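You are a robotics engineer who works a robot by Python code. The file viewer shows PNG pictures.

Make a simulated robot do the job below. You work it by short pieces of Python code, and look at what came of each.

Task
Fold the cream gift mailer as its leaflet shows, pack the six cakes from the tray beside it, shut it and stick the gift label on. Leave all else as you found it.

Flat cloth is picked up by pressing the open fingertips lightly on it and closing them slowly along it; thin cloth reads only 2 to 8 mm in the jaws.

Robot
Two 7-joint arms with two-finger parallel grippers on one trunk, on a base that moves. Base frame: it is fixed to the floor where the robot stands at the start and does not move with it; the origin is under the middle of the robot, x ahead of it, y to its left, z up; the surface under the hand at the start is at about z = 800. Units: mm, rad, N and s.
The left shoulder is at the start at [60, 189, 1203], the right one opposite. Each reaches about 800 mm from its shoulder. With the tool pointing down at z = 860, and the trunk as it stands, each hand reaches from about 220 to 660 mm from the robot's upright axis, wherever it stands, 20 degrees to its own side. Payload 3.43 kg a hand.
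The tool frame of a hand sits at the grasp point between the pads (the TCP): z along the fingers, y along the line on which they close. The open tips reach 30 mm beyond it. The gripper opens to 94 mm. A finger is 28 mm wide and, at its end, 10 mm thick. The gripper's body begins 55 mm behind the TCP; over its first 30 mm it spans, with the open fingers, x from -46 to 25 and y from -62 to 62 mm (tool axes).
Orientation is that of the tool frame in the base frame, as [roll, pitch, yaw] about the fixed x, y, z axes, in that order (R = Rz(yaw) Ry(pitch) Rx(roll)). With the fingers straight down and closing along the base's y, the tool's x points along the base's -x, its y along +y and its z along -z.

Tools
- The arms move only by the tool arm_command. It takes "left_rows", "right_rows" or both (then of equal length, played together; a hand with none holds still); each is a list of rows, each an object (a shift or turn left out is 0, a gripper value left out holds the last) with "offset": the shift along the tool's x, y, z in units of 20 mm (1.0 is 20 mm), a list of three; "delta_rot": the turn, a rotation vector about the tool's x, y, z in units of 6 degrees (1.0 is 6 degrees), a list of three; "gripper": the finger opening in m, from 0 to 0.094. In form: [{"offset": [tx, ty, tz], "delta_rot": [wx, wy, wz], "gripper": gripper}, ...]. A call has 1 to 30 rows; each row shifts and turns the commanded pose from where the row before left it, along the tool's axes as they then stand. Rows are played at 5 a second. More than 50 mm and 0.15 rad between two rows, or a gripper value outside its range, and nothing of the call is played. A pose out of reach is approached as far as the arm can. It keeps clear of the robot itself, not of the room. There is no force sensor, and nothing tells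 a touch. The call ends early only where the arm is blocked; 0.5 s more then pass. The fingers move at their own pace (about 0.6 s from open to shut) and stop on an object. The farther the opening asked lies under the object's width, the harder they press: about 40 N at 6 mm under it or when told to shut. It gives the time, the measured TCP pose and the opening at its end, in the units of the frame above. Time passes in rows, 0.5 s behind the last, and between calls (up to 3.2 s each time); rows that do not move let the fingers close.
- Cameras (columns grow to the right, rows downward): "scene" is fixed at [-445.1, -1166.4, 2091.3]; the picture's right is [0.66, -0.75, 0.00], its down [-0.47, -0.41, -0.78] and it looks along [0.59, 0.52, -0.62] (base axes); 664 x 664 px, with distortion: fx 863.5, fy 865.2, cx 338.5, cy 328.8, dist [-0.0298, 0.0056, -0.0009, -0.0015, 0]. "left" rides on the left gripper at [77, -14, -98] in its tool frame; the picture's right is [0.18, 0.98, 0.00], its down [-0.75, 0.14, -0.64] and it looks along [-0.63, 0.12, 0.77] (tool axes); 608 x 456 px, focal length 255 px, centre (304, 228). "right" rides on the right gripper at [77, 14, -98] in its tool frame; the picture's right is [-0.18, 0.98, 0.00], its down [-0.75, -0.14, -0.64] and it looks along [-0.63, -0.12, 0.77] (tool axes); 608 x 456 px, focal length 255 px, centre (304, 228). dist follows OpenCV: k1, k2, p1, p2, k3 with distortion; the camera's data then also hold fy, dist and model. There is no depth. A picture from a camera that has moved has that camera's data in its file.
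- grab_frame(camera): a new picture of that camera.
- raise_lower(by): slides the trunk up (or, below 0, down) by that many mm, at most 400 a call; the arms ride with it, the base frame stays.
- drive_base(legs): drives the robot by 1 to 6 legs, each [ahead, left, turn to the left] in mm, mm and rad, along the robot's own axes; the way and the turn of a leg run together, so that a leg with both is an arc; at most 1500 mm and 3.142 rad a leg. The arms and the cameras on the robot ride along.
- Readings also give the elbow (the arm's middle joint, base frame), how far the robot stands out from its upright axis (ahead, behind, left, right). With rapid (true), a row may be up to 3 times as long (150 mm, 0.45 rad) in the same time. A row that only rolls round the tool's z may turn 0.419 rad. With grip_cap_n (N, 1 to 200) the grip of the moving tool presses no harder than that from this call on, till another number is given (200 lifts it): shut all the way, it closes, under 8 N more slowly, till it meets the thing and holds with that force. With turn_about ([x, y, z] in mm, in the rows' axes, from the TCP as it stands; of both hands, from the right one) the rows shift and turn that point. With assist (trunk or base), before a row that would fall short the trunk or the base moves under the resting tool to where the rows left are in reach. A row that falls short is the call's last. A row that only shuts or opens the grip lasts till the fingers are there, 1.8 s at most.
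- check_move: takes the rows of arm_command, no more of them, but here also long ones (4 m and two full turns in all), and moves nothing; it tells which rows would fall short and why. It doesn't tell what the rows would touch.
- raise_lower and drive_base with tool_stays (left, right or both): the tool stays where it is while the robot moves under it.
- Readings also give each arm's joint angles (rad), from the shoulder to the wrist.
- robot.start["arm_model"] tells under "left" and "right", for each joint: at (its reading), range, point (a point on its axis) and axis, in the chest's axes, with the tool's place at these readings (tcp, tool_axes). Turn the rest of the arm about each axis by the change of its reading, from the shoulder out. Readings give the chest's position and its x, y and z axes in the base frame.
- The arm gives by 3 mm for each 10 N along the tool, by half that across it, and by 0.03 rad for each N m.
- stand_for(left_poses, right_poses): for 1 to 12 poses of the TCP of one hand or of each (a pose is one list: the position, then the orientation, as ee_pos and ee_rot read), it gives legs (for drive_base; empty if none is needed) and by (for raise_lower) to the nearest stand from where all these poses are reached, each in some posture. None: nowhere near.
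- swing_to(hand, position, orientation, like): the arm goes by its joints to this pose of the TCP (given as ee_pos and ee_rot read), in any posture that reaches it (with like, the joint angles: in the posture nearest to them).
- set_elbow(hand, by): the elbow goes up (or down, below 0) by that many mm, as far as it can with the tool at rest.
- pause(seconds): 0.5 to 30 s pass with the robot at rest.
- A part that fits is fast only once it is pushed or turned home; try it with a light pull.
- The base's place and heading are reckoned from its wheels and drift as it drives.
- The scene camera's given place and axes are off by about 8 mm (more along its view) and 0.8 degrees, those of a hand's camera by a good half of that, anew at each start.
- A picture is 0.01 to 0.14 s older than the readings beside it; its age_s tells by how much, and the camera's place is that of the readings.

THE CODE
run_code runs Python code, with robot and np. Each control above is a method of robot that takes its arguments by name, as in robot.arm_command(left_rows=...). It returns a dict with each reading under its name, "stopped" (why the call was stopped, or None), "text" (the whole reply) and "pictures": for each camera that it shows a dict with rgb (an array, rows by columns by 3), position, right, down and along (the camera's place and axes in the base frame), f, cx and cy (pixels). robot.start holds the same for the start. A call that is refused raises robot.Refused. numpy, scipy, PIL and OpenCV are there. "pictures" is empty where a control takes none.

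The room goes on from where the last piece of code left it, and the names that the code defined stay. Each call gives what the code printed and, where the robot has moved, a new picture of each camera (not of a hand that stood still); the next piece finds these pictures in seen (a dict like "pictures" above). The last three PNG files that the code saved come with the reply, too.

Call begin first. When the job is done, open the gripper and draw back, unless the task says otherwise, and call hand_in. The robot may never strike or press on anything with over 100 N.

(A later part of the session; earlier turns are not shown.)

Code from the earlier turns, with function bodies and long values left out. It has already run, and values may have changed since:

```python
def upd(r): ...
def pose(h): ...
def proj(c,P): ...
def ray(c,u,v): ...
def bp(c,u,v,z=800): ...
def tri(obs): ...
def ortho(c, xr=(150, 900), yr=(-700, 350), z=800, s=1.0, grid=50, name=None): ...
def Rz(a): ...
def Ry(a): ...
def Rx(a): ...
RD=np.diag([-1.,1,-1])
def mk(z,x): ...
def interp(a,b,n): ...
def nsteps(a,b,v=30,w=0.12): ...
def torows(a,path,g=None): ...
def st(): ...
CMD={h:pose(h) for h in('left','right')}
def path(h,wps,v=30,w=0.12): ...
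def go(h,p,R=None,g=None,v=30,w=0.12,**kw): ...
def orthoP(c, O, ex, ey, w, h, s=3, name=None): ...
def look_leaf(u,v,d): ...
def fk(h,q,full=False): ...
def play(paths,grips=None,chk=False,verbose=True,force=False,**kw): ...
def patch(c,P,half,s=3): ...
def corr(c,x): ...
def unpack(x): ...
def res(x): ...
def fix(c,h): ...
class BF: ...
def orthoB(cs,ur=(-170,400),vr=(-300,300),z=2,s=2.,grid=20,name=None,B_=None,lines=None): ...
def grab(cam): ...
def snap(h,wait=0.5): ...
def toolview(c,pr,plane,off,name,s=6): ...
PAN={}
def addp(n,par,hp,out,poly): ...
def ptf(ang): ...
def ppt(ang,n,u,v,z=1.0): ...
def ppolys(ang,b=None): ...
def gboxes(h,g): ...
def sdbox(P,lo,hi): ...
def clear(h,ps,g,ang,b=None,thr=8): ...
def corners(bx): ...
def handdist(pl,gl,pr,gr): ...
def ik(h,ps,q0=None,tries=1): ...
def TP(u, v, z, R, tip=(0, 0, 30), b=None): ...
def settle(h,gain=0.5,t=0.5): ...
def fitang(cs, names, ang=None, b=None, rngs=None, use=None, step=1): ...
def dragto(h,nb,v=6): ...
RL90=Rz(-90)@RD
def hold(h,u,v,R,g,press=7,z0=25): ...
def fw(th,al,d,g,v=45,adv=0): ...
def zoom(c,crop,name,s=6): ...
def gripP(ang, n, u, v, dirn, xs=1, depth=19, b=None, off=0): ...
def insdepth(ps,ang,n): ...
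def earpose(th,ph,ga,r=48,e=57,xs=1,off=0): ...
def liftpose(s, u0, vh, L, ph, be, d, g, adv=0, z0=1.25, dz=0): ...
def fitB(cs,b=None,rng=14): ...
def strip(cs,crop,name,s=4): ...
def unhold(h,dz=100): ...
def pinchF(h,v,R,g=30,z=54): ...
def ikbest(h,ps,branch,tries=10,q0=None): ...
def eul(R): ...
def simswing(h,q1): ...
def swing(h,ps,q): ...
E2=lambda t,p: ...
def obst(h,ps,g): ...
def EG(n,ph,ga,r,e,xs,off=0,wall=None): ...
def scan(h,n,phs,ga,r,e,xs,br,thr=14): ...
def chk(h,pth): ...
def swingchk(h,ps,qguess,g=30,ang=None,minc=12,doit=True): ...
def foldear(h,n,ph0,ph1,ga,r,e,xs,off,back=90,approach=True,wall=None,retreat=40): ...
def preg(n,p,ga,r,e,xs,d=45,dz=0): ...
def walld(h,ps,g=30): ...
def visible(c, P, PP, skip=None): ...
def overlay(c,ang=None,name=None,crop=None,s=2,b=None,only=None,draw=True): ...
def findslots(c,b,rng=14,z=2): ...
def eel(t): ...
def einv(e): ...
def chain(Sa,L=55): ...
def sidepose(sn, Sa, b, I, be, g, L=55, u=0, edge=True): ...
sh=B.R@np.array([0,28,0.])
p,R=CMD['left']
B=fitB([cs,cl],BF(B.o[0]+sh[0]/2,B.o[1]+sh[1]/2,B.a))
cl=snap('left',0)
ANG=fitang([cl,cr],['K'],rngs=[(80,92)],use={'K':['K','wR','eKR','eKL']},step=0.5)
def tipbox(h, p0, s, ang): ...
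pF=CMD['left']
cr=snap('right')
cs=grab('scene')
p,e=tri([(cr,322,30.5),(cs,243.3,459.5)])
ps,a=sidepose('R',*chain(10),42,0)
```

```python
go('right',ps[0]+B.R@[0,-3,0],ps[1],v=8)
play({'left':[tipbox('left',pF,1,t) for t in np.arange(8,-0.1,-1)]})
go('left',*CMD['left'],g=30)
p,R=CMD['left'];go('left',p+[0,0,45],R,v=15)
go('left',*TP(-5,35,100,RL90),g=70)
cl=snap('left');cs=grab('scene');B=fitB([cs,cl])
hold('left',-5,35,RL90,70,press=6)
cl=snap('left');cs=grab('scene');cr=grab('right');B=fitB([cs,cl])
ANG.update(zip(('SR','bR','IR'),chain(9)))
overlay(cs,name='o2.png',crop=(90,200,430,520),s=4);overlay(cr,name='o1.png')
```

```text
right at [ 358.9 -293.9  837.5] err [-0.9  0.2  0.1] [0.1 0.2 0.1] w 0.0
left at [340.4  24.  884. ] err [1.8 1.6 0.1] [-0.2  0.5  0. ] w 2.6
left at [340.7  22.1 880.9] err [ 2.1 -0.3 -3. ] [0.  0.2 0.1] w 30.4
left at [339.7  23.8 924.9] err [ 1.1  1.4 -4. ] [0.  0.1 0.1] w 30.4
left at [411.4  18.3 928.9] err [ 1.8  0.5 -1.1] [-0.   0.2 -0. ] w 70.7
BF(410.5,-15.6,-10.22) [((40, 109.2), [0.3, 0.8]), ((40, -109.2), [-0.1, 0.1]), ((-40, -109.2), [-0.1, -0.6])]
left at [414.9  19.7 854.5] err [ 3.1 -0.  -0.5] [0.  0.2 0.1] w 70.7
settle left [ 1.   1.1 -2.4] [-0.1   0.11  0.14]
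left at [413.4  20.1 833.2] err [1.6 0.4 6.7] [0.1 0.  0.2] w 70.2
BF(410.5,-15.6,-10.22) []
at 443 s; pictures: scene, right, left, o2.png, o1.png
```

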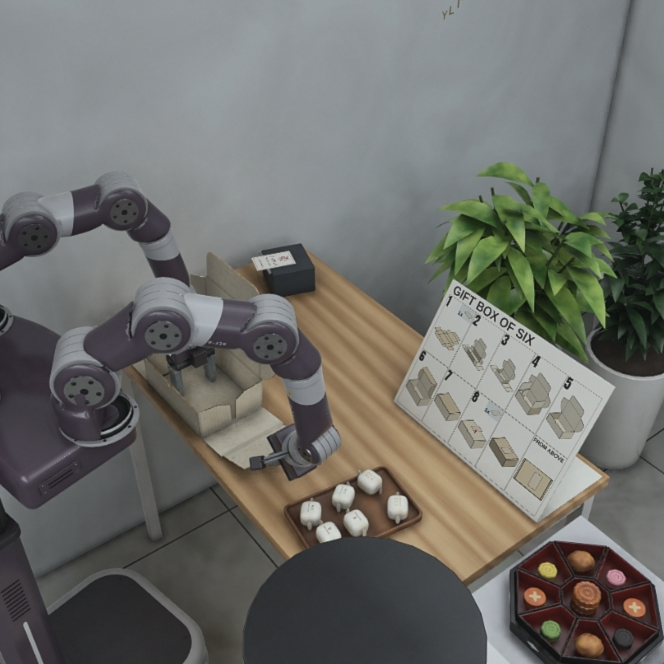

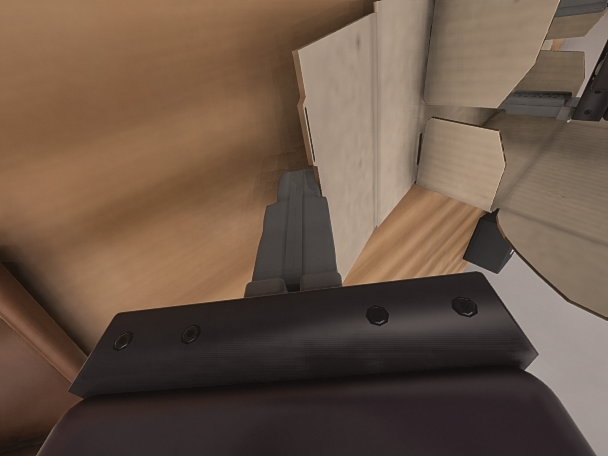

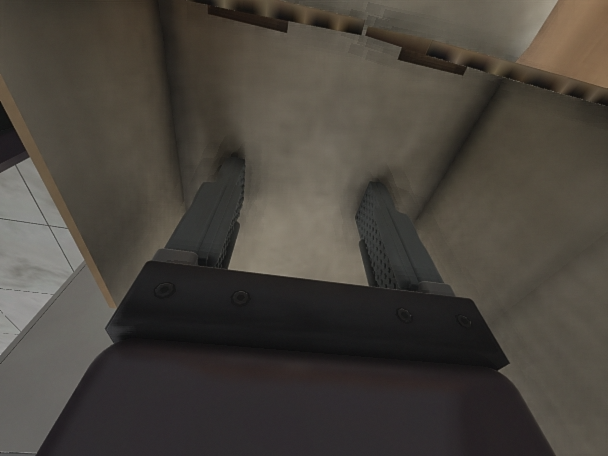

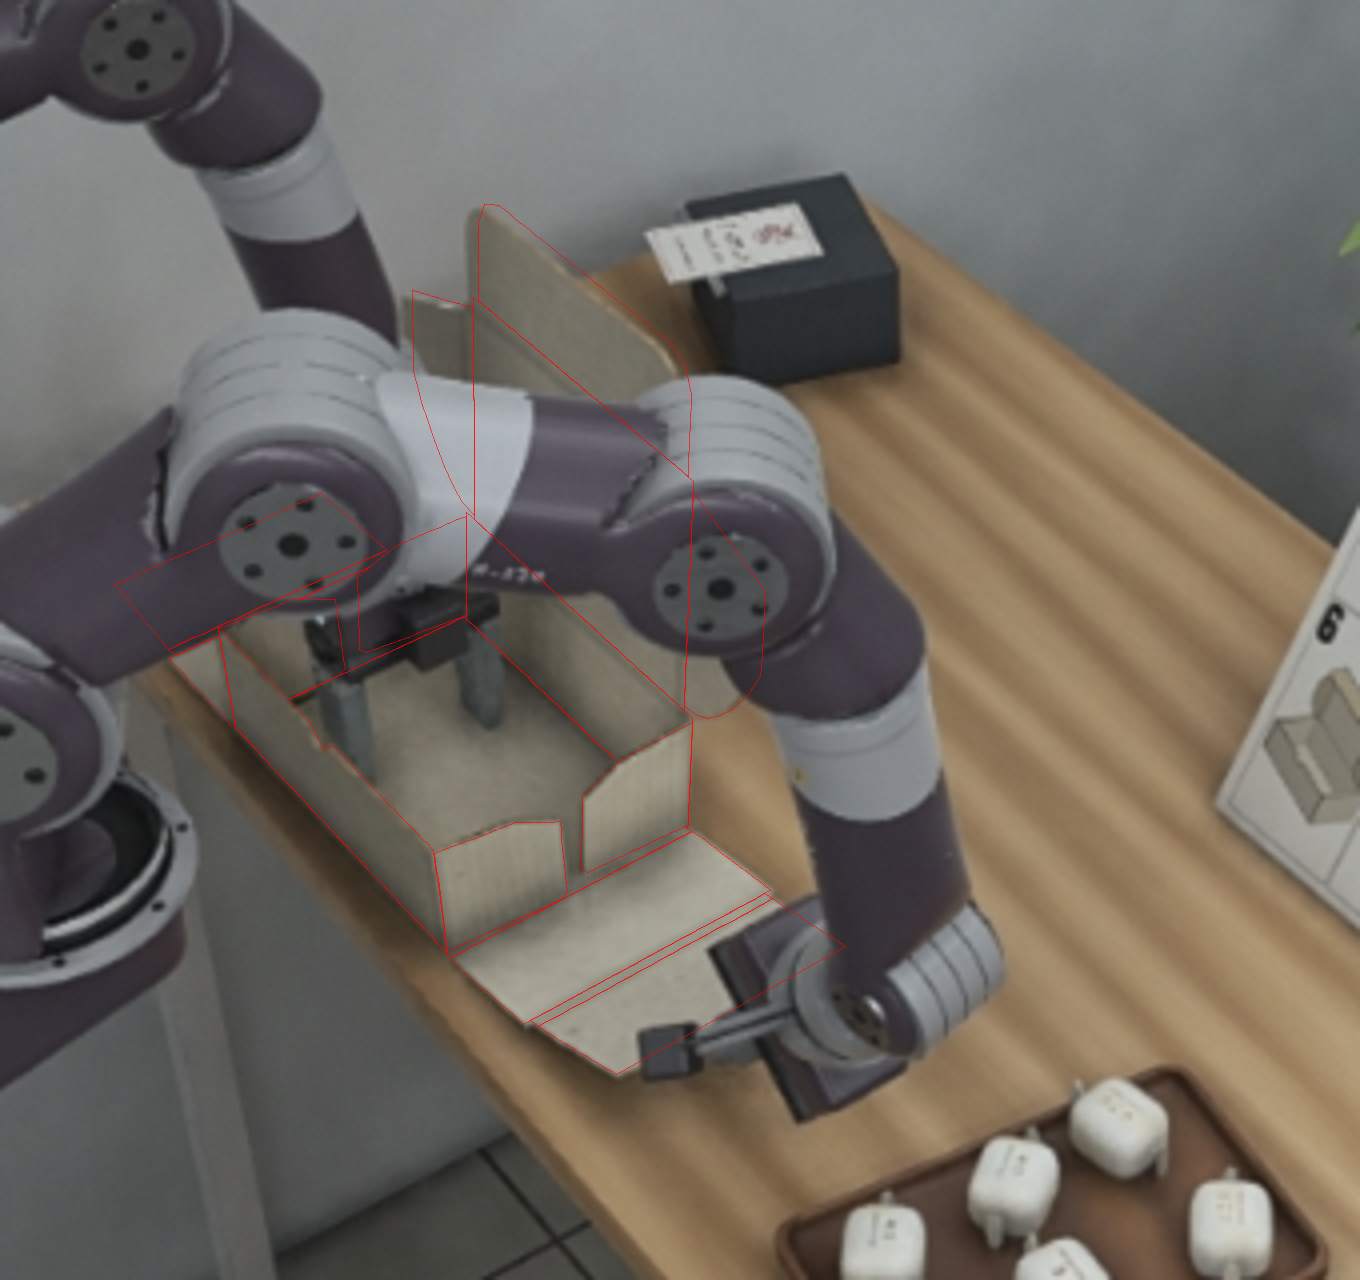

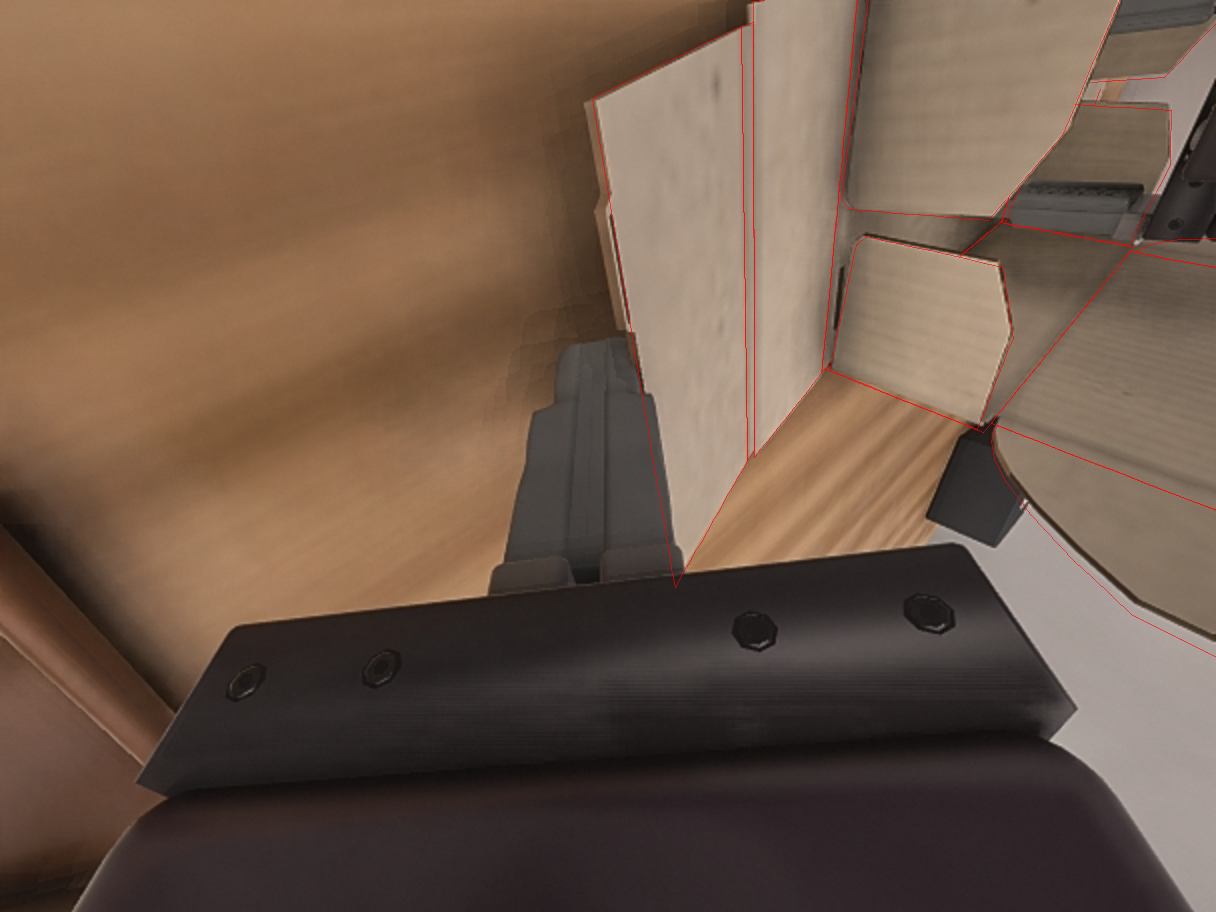

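```python
ANG['K']=85
def sp1(sn,Sa,g=0):
    ch=chain(Sa);return sidepose(sn,*ch,np.interp(sum(ch),[0,50,115],[42,42,0]),g)
pth=[sp1('R',t)[0] for t in np.arange(12,80.1,3.4)]
print(min(handdist(CMD['left'],70,p,0) for p in pth[-3:]))
play({'right':pth});ANG.update(zip(('SR','bR','IR'),chain(80)))
cr=snap('right');cs=grab('scene');cl=grab('left')
overlay(cs,name='o2.png',crop=(90,200,430,520),s=4);overlay(cr,name='o1.png')
```

```text
(67.4, 'wrist', 'body')
right at [ 389.4 -132.3  966. ] err [0.1 0.7 0.9] [-0.5  0.   0.1] w 0.0
at 448 s; pictures: scene, right, o2.png, o1.png
```

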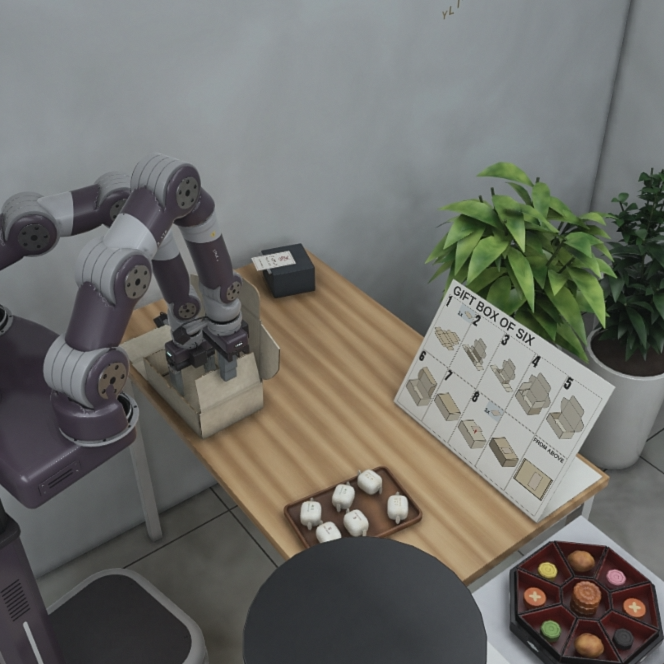

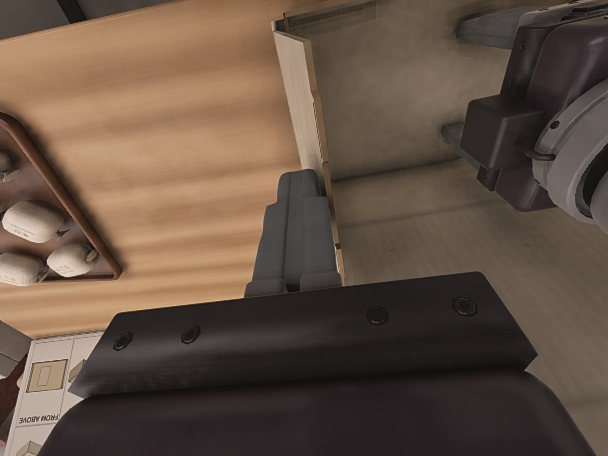

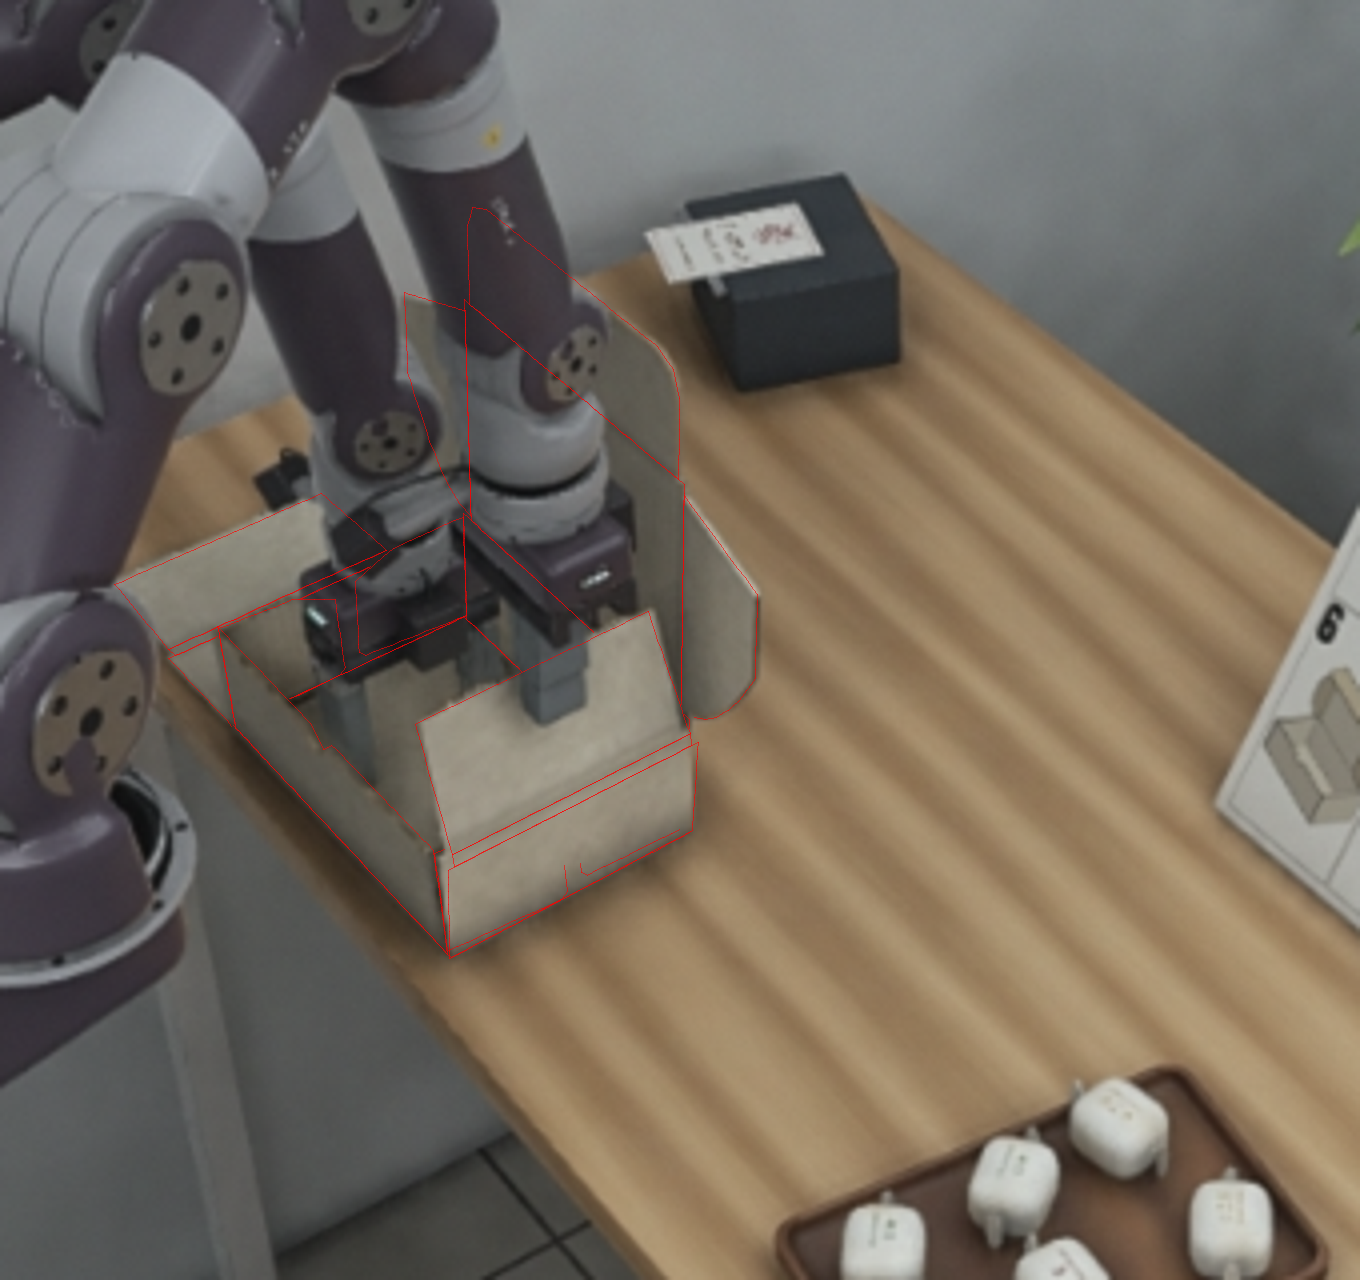

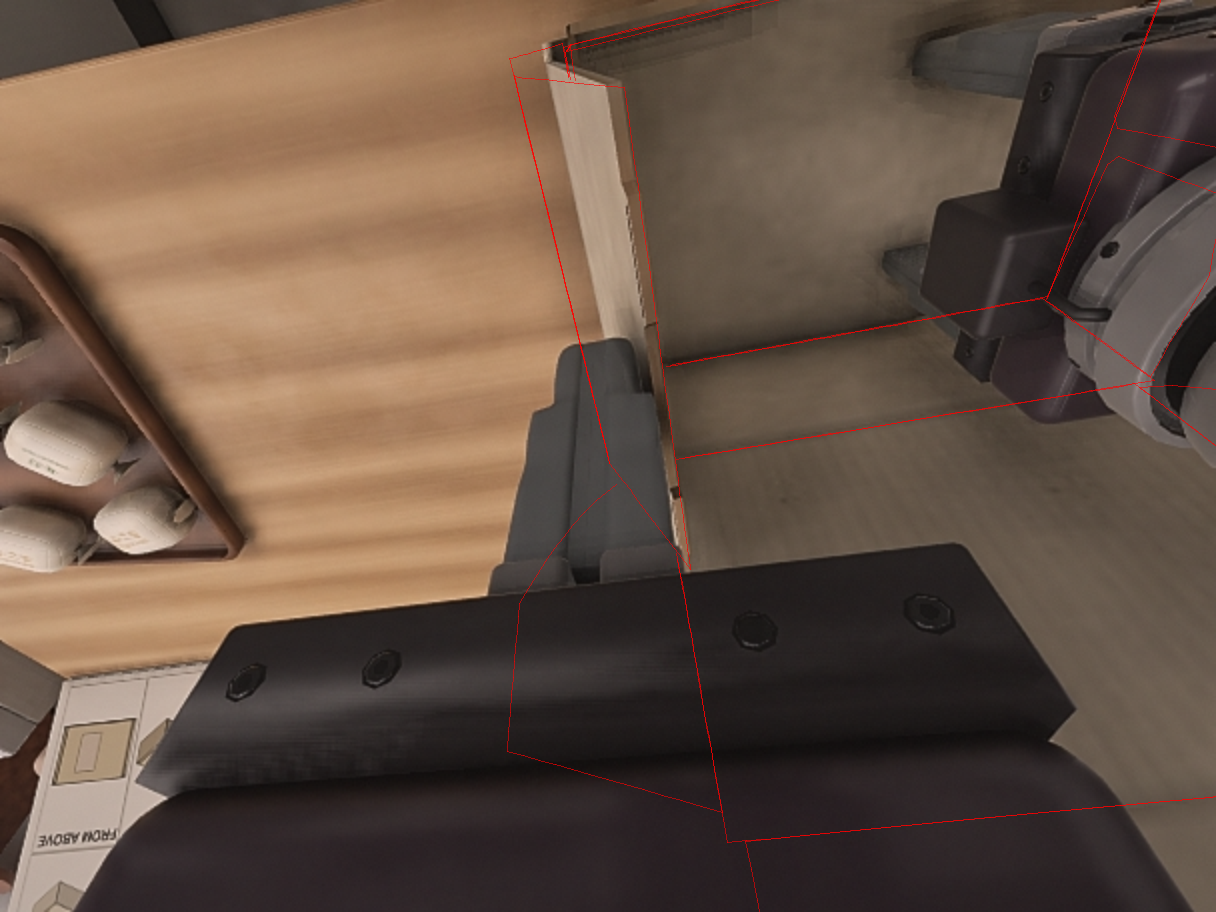

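```python
gs=list(np.arange(8,81,8.))
play({'right':[sidepose('R',*chain(80),2,g)[0] for g in gs]},{'right':gs})
seq=[(83,16,14),(86,16,15),(89,17,16)]+[(90,t+1,t-1) for t in np.arange(19,49.1,2.5)]
pth=[sidepose('R',*c,0,80)[0] for c in seq]
print(min(handdist(CMD['left'],70,p,80) for p in pth),clear('right',pth[-1],80,sidepose('R',*seq[-1],0,80)[1],thr=25))
play({'right':pth});ANG.update(zip(('SR','bR','IR'),seq[-1]))
cr=snap('right');cs=grab('scene');cl=grab('left')
overlay(cs,name='o2.png',crop=(130,290,330,470),s=6);overlay(cr,name='o1.png')
```

```text
right at [ 381.  -172.4  963.7] err [-1.3 -0.1 -0. ] [ 0.  -0.4  0.3] w 79.4
(34.5, 'blk', 'fin+') {'eFR': (24.9, 'tip-'), 'eKR': (24.5, 'tip-'), 'SR': (23.3, 'tip-'), 'bR': (23.4, 'tip-'), 'IR': (0.3, 'tip+')}
right at [ 392.9 -113.2  905.3] err [0.2 1.3 0.5] [0.2 0.  0.1] w 79.5
at 455 s; pictures: scene, right, o2.png, o1.png
```

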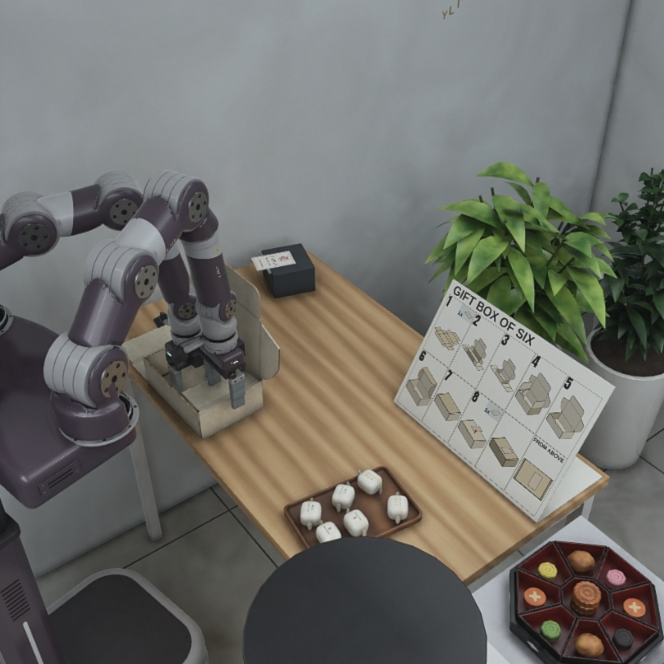

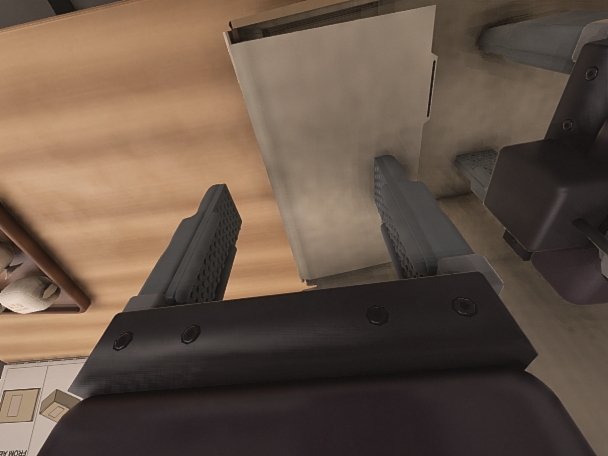

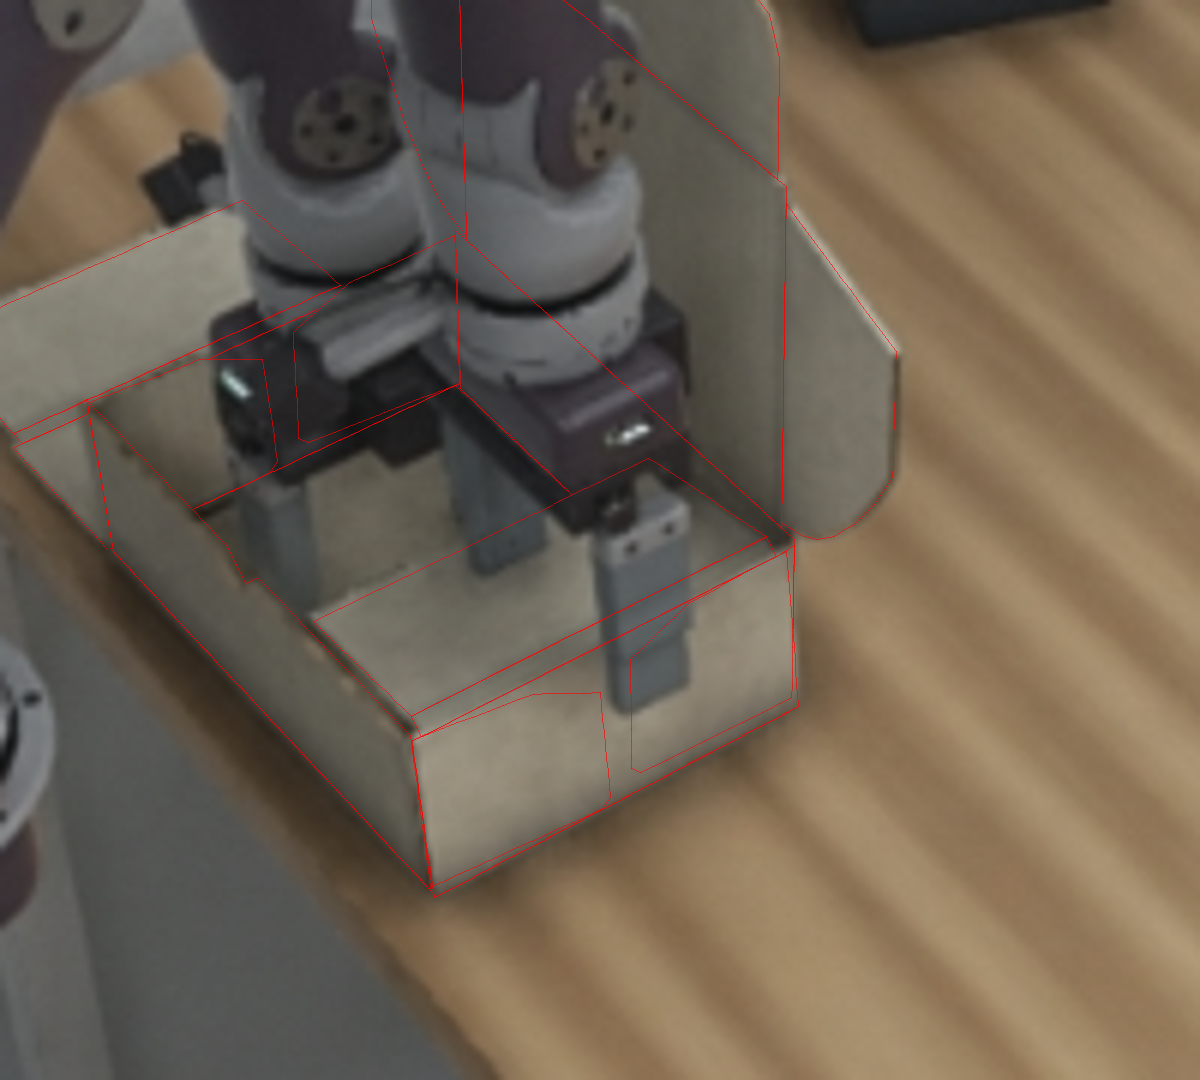

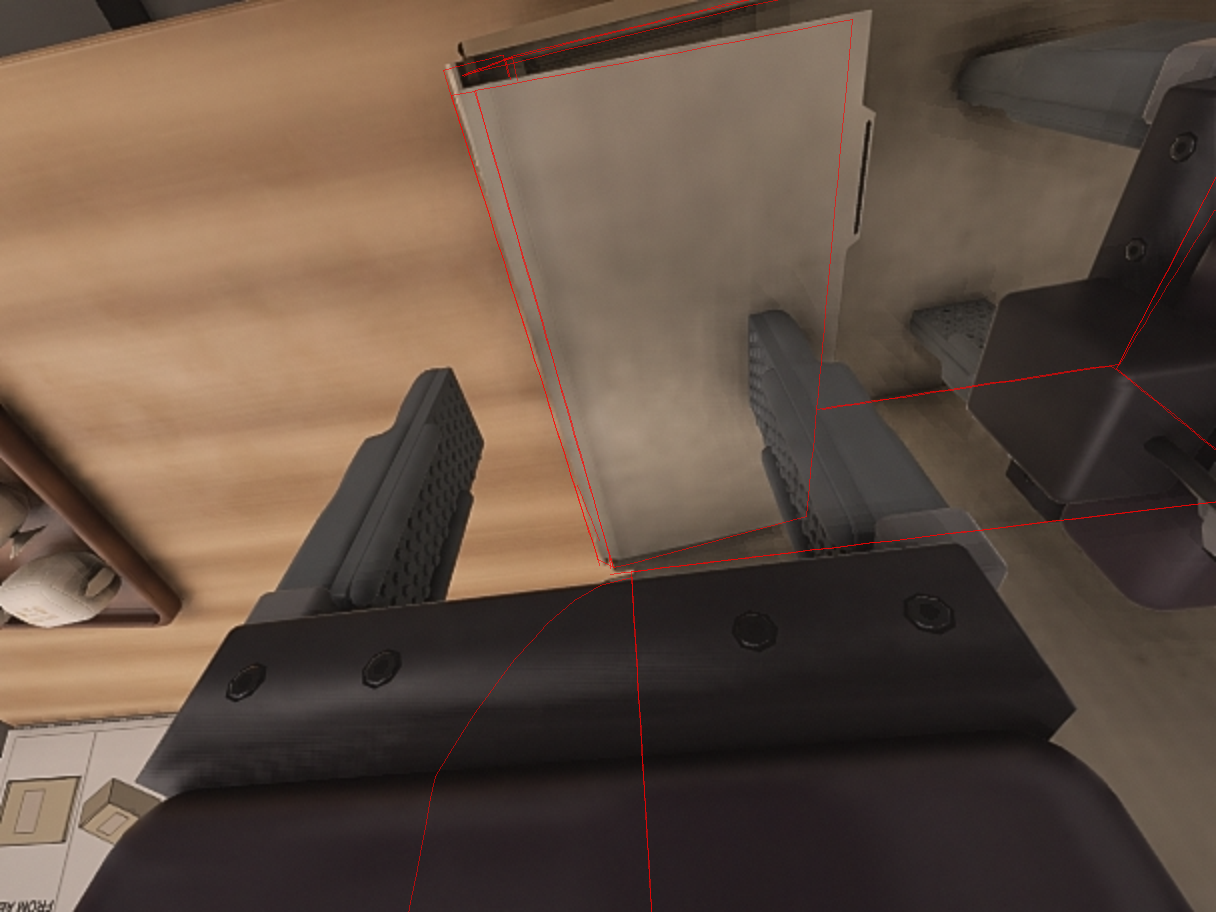

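```python
def rollpose(sn,psi,margin,L=56,u=0,dv=0):
    s=1 if sn=='L' else -1;t=(90+psi)/2;a={**ANG,'S'+sn:90,'b'+sn:t,'I'+sn:t}
    P=ppt(a,'I'+sn,u,s*(198+L),0.);vin=s*P[1];vout=119.3+margin;g=vout-vin
    return TP(u,s*((vin+vout)/2+dv),P[2],RD),g,a
def rollseq(sn,psi0,psi1,g0,step=3.6,**kw):
    out=[];gl=g0
    for psi in np.arange(psi0,psi1+.01,0.25):
        ps,g,a=rollpose(sn,psi,np.interp(psi,[8,28],[16,0.5]),**kw)
        if g<gl-step: out.append((ps,g,psi));gl=g
    return out
seq=rollseq('R',9,69,80);print([(round(g,1),p) for _,g,p in seq])
play({'right':[s[0] for s in seq]},{'right':[s[1] for s in seq]},grip_cap_n=40)
t=(90+seq[-1][2])/2;ANG.update(SR=90,bR=t,IR=t)
cr=snap('right');cs=grab('scene');cl=grab('left')
overlay(cs,name='o2.png',crop=(130,290,330,470),s=6);overlay(cr,name='o1.png')
```

```text
[(np.float64(76.4), np.float64(12.75)), (np.float64(72.8), np.float64(16.5)), (np.float64(68.9), np.float64(20.25)), (np.float64(65.1), np.float64(23.75)), (np.float64(61.4), np.float64(27.0)), (np.float64(57.8), np.float64(33.5)), (np.float64(54.2), np.float64(40.25)), (np.float64(50.4), np.float64(46.25)), (np.float64(46.7), np.float64(51.5)), (np.float64(42.9), np.float64(56.5)), (np.float64(39.3), np.float64(61.0)), (np.float64(35.5), np.float64(65.5))]
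right at [ 391.6 -114.1  856.8] err [-0.8  1.9 -0.1] [ 0.1 -0.1  0.2] w 33.6
at 458 s; pictures: scene, right, o2.png, o1.png
```

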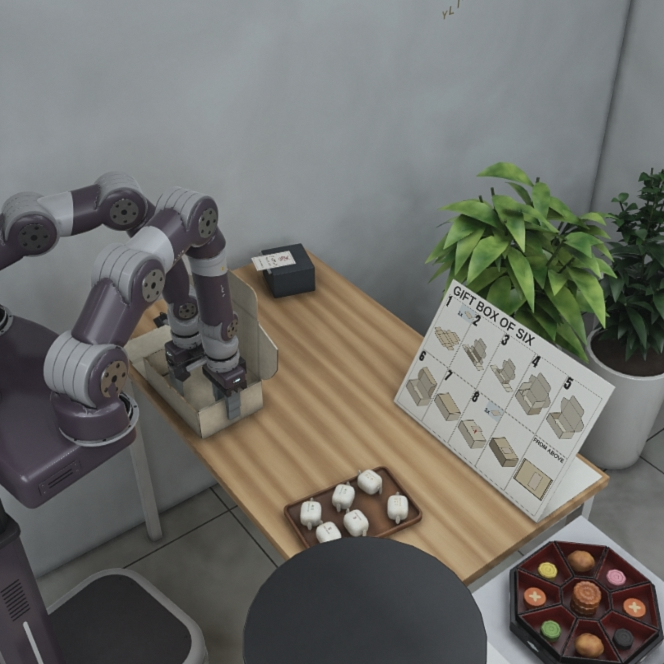

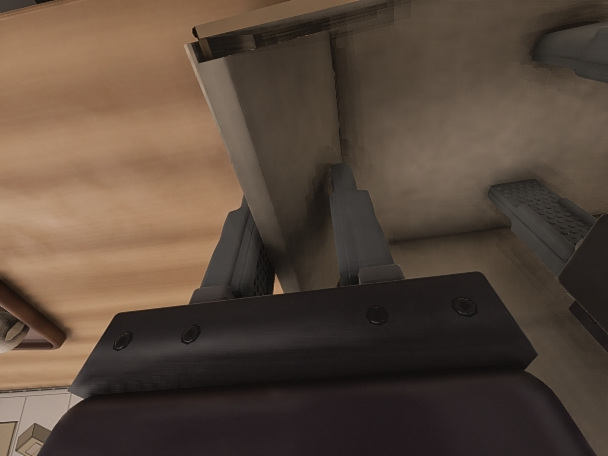

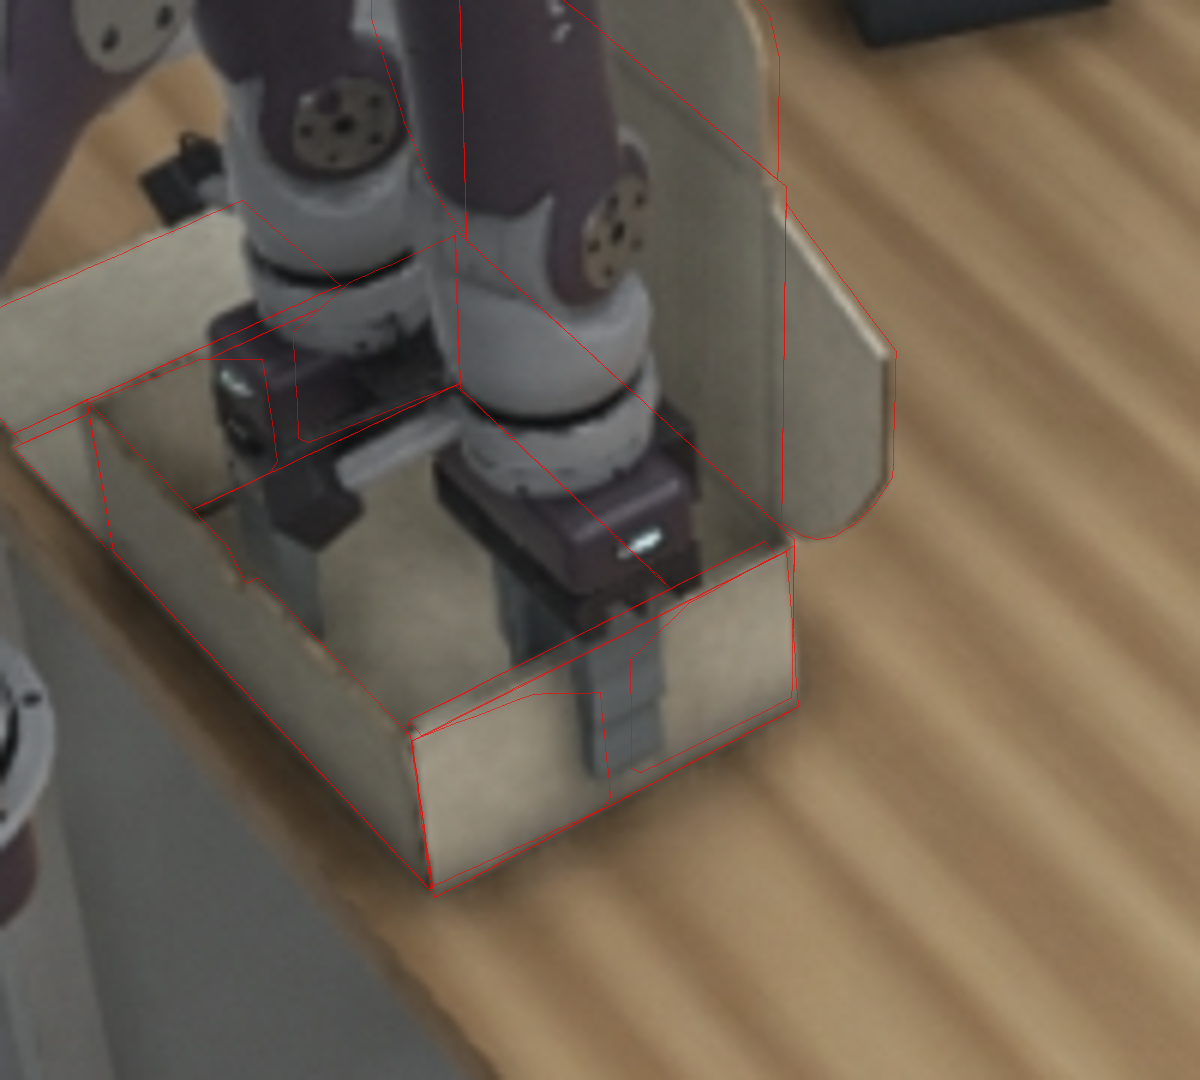

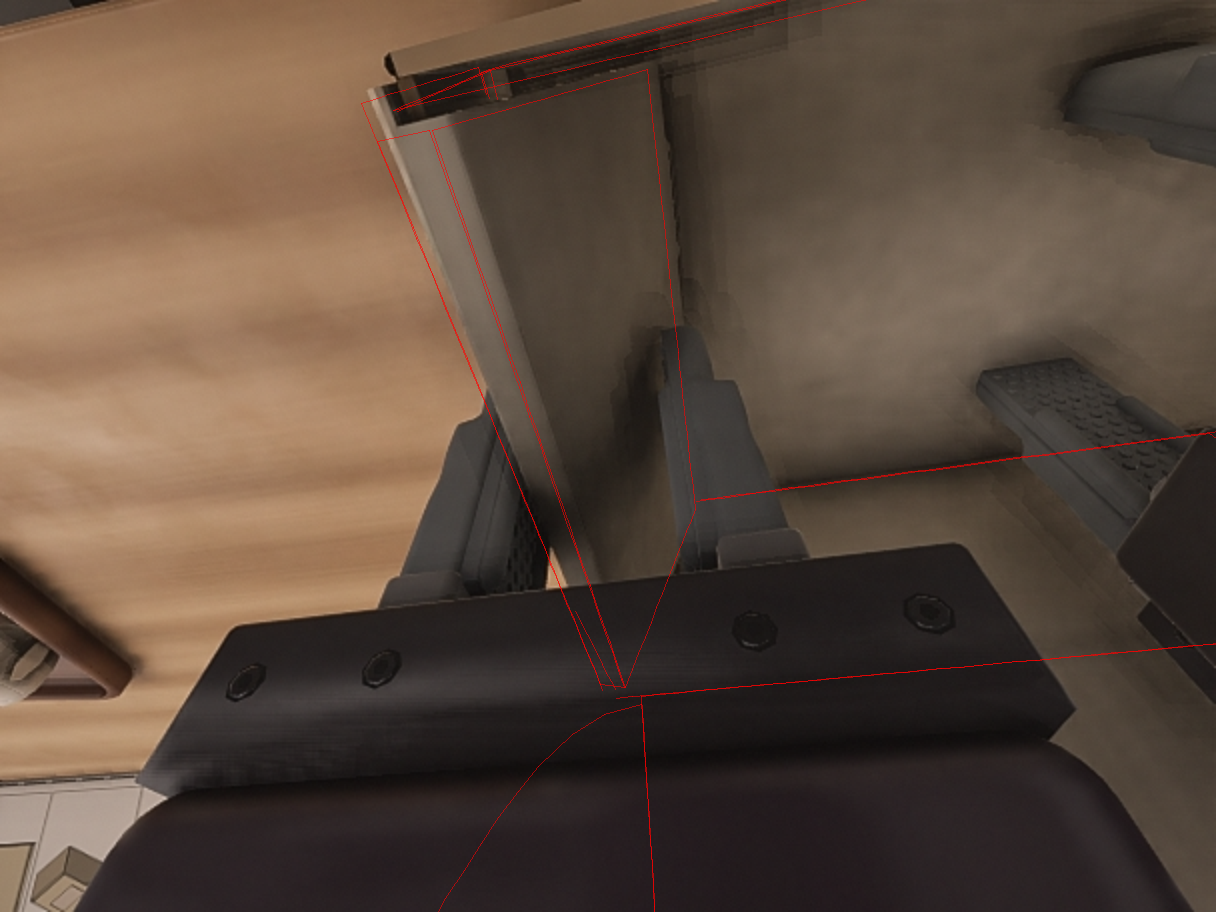

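```python
import inspect
print(ANG); print(PAN)
st()
```

```text
{'F': 90.5, 'eKR': 87, 'K': 85, 'lid': 0, 'eFR': 86, 'eFL': 90, 'eKL': 90.5, 'SR': 90, 'bR': np.float64(77.75), 'IR': np.float64(77.75)}
{'bot': {'par': None, 'hp': array([0., 0., 0.]), 'out': array([1., 0., 0.]), 'poly': array([[ -75.5, -116. ],
       [  75.5, -116. ],
       [  75.5,  116. ],
       [ -75.5,  116. ]])}, 'F': {'par': 'bot', 'hp': array([-75.5,   0. ,   0. ]), 'out': array([-1.,  0.,  0.]), 'poly': array([[ -75.5, -113. ],
       [-149.5, -113. ],
       [-149.5,  -11. ],
       [-139. ,    0. ],
       [-149.5,   11. ],
       [-149.5,  113. ],
       [ -75.5,  113. ]])}, 'K': {'par': 'bot', 'hp': array([75.5,  0. ,  0. ]), 'out': array([1., 0., 0.]), 'poly': array([[  75.5, -113. ],
       [ 150.5, -113. ],
       [ 150.5,  113. ],
       [  75.5,  113. ]])}, 'lid': {'par': 'K', 'hp': array([150.5,   0. ,   0. ]), 'out': array([1., 0., 0.]), 'poly': array([[ 150.5, -105. ],
       [ 297. , -105. ],
       [ 297. ,  105. ],
       [ 150.5,  105. ]])}, 'tuck': {'par': 'lid', 'hp': array([297.,   0.,   0.]), 'out': array([1., 0., 0.]), 'poly': array([[ 297., -100.],
       [ 346., -100.],
       [ 360.,  -94.],
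       [ 366.,  -80.],
       [ 366.,   80.],
       [ 360.,   94.],
       [ 346.,  100.],
       [ 297.,  100.]])}, 'eFL': {'par': 'F', 'hp': array([  0., 113.,   0.]), 'out': array([0., 1., 0.]), 'poly': array([[ -78. ,  113. ],
       [ -78. ,  180. ],
       [ -82. ,  184. ],
       [-132. ,  184. ],
       [-144.5,  159. ],
       [-147.5,  113. ]])}, 'eKL': {'par': 'K', 'hp': array([  0., 113.,   0.]), 'out': array([0., 1., 0.]), 'poly': array([[ 78. , 113. ],
       [ 78. , 180. ],
       [ 82. , 184. ],
       [132. , 184. ],
       [144.5, 159. ],
       [148. , 113. ]])}, 'SL': {'par': 'bot', 'hp': array([  0., 116.,   0.]), 'out': array([0., 1., 0.]), 'poly': array([[-76.5, 116. ],
       [-76.5, 190.5],
       [ 76.5, 190.5],
       [ 76.5, 116. ]])}, 'bL': {'par': 'SL', 'hp': array([  0. , 190.5,   0. ]), 'out': array([0., 1., 0.]), 'poly': array([[-72.5, 190.5],
       [-72.5, 198. ],
       [ 72.5, 198. ],
       [ 72.5, 190.5]])}, 'IL': {'par': 'bL', 'hp': array([  0., 198.,   0.]), 'out': array([0., 1., 0.]), 'poly': array([[-72.5, 198. ],
       [-69.5, 270.5],
       [ 69.5, 270.5],
       [ 72.5, 198. ]])}, 'wL': {'par': 'lid', 'hp': array([  0., 105.,   0.]), 'out': array([0., 1., 0.]), 'poly': array([[153., 105.],
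       [155., 117.],
       [160., 127.],
       [168., 137.],
       [180., 148.],
       [197., 160.],
       [215., 170.],
       [268., 170.],
       [290., 105.]])}, 'eFR': {'par': 'F', 'hp': array([   0., -113.,    0.]), 'out': array([ 0., -1.,  0.]), 'poly': array([[ -78. , -113. ],
       [ -78. , -180. ],
       [ -82. , -184. ],
       [-132. , -184. ],
       [-144.5, -159. ],
       [-147.5, -113. ]])}, 'eKR': {'par': 'K', 'hp': array([   0., -113.,    0.]), 'out': array([ 0., -1.,  0.]), 'poly': array([[  78. , -113. ],
       [  78. , -180. ],
       [  82. , -184. ],
       [ 132. , -184. ],
       [ 144.5, -159. ],
       [ 148. , -113. ]])}, 'SR': {'par': 'bot', 'hp': array([   0., -116.,    0.]), 'out': array([ 0., -1.,  0.]), 'poly': array([[ -76.5, -116. ],
       [ -76.5, -190.5],
       [  76.5, -190.5],
       [  76.5, -116. ]])}, 'bR': {'par': 'SR', 'hp': array([   0. , -190.5,    0. ]), 'out': array([ 0., -1.,  0.]), 'poly': array([[ -72.5, -190.5],
       [ -72.5, -198. ],
       [  72.5, -198. ],
       [  72.5, -190.5]])}, 'IR': {'par': 'bR', 'hp': array([   0., -198.,    0.]), 'out': array([ 0., -1.,  0.]), 'poly': array([[ -72.5, -198. ],
       [ -69.5, -270.5],
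       [  69.5, -270.5],
       [  72.5, -198. ]])}, 'wR': {'par': 'lid', 'hp': array([   0., -105.,    0.]), 'out': array([ 0., -1.,  0.]), 'poly': array([[ 153., -105.],
       [ 155., -117.],
       [ 160., -127.],
       [ 168., -137.],
       [ 180., -148.],
       [ 197., -160.],
       [ 215., -170.],
       [ 268., -170.],
       [ 290., -105.]])}}
left [413.0, 20.1, 833.2] [3.142, 0.001, 1.396] 70.3 [-0.445, 1.044, 0.248, 1.635, 0.002, 0.213, -1.304]
right [391.5, -114.1, 856.7] [3.138, 0.001, 2.967] 38.8 [-0.222, 0.908, 0.279, 1.885, 0.028, 0.068, 0.368]
t 458.2 base [1.5, -1.6, -0.006] chest [0.6, -0.4, 1204.7]
at 458 s; pictures: none, as the robot has not moved
```

```python
cr=snap('right');cl=snap('left',0);cs=snap('scene',0)
overlay(cr,name='a.png',s=2);overlay(cl,name='b.png',s=2);overlay(cs,name='c.png',s=1.6,draw=False)
st()
seq=rollseq('R',66,90,35.5)
for s in seq: print(np.round(s[0][0],1),round(s[1],1),s[2])
print(CMD['right'][0])
```

```text
left [413.0, 20.1, 833.2] [3.142, 0.001, 1.396] 70.3 [-0.445, 1.045, 0.248, 1.634, 0.002, 0.213, -1.304]
right [391.6, -113.9, 856.6] [3.138, -0.001, 2.967] 36.2 [-0.22, 0.908, 0.279, 1.881, 0.044, 0.07, 0.353]
t 458.7 base [1.5, -1.6, -0.006] chest [0.5, -0.3, 1204.8]
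[ 392.1 -117.9  855. ] 31.7 69.75
[ 391.7 -119.7  853.4] 28.1 73.75
[ 391.4 -121.5  852.1] 24.4 77.75
[ 391.1 -123.4  851. ] 20.6 81.75
[ 390.8 -125.2  850.3] 16.9 85.5
[ 390.4 -127.   849.8] 13.3 89.25
[ 392.397 -116.035  856.902]
at 459 s; pictures: scene, a.png, b.png, c.png
```

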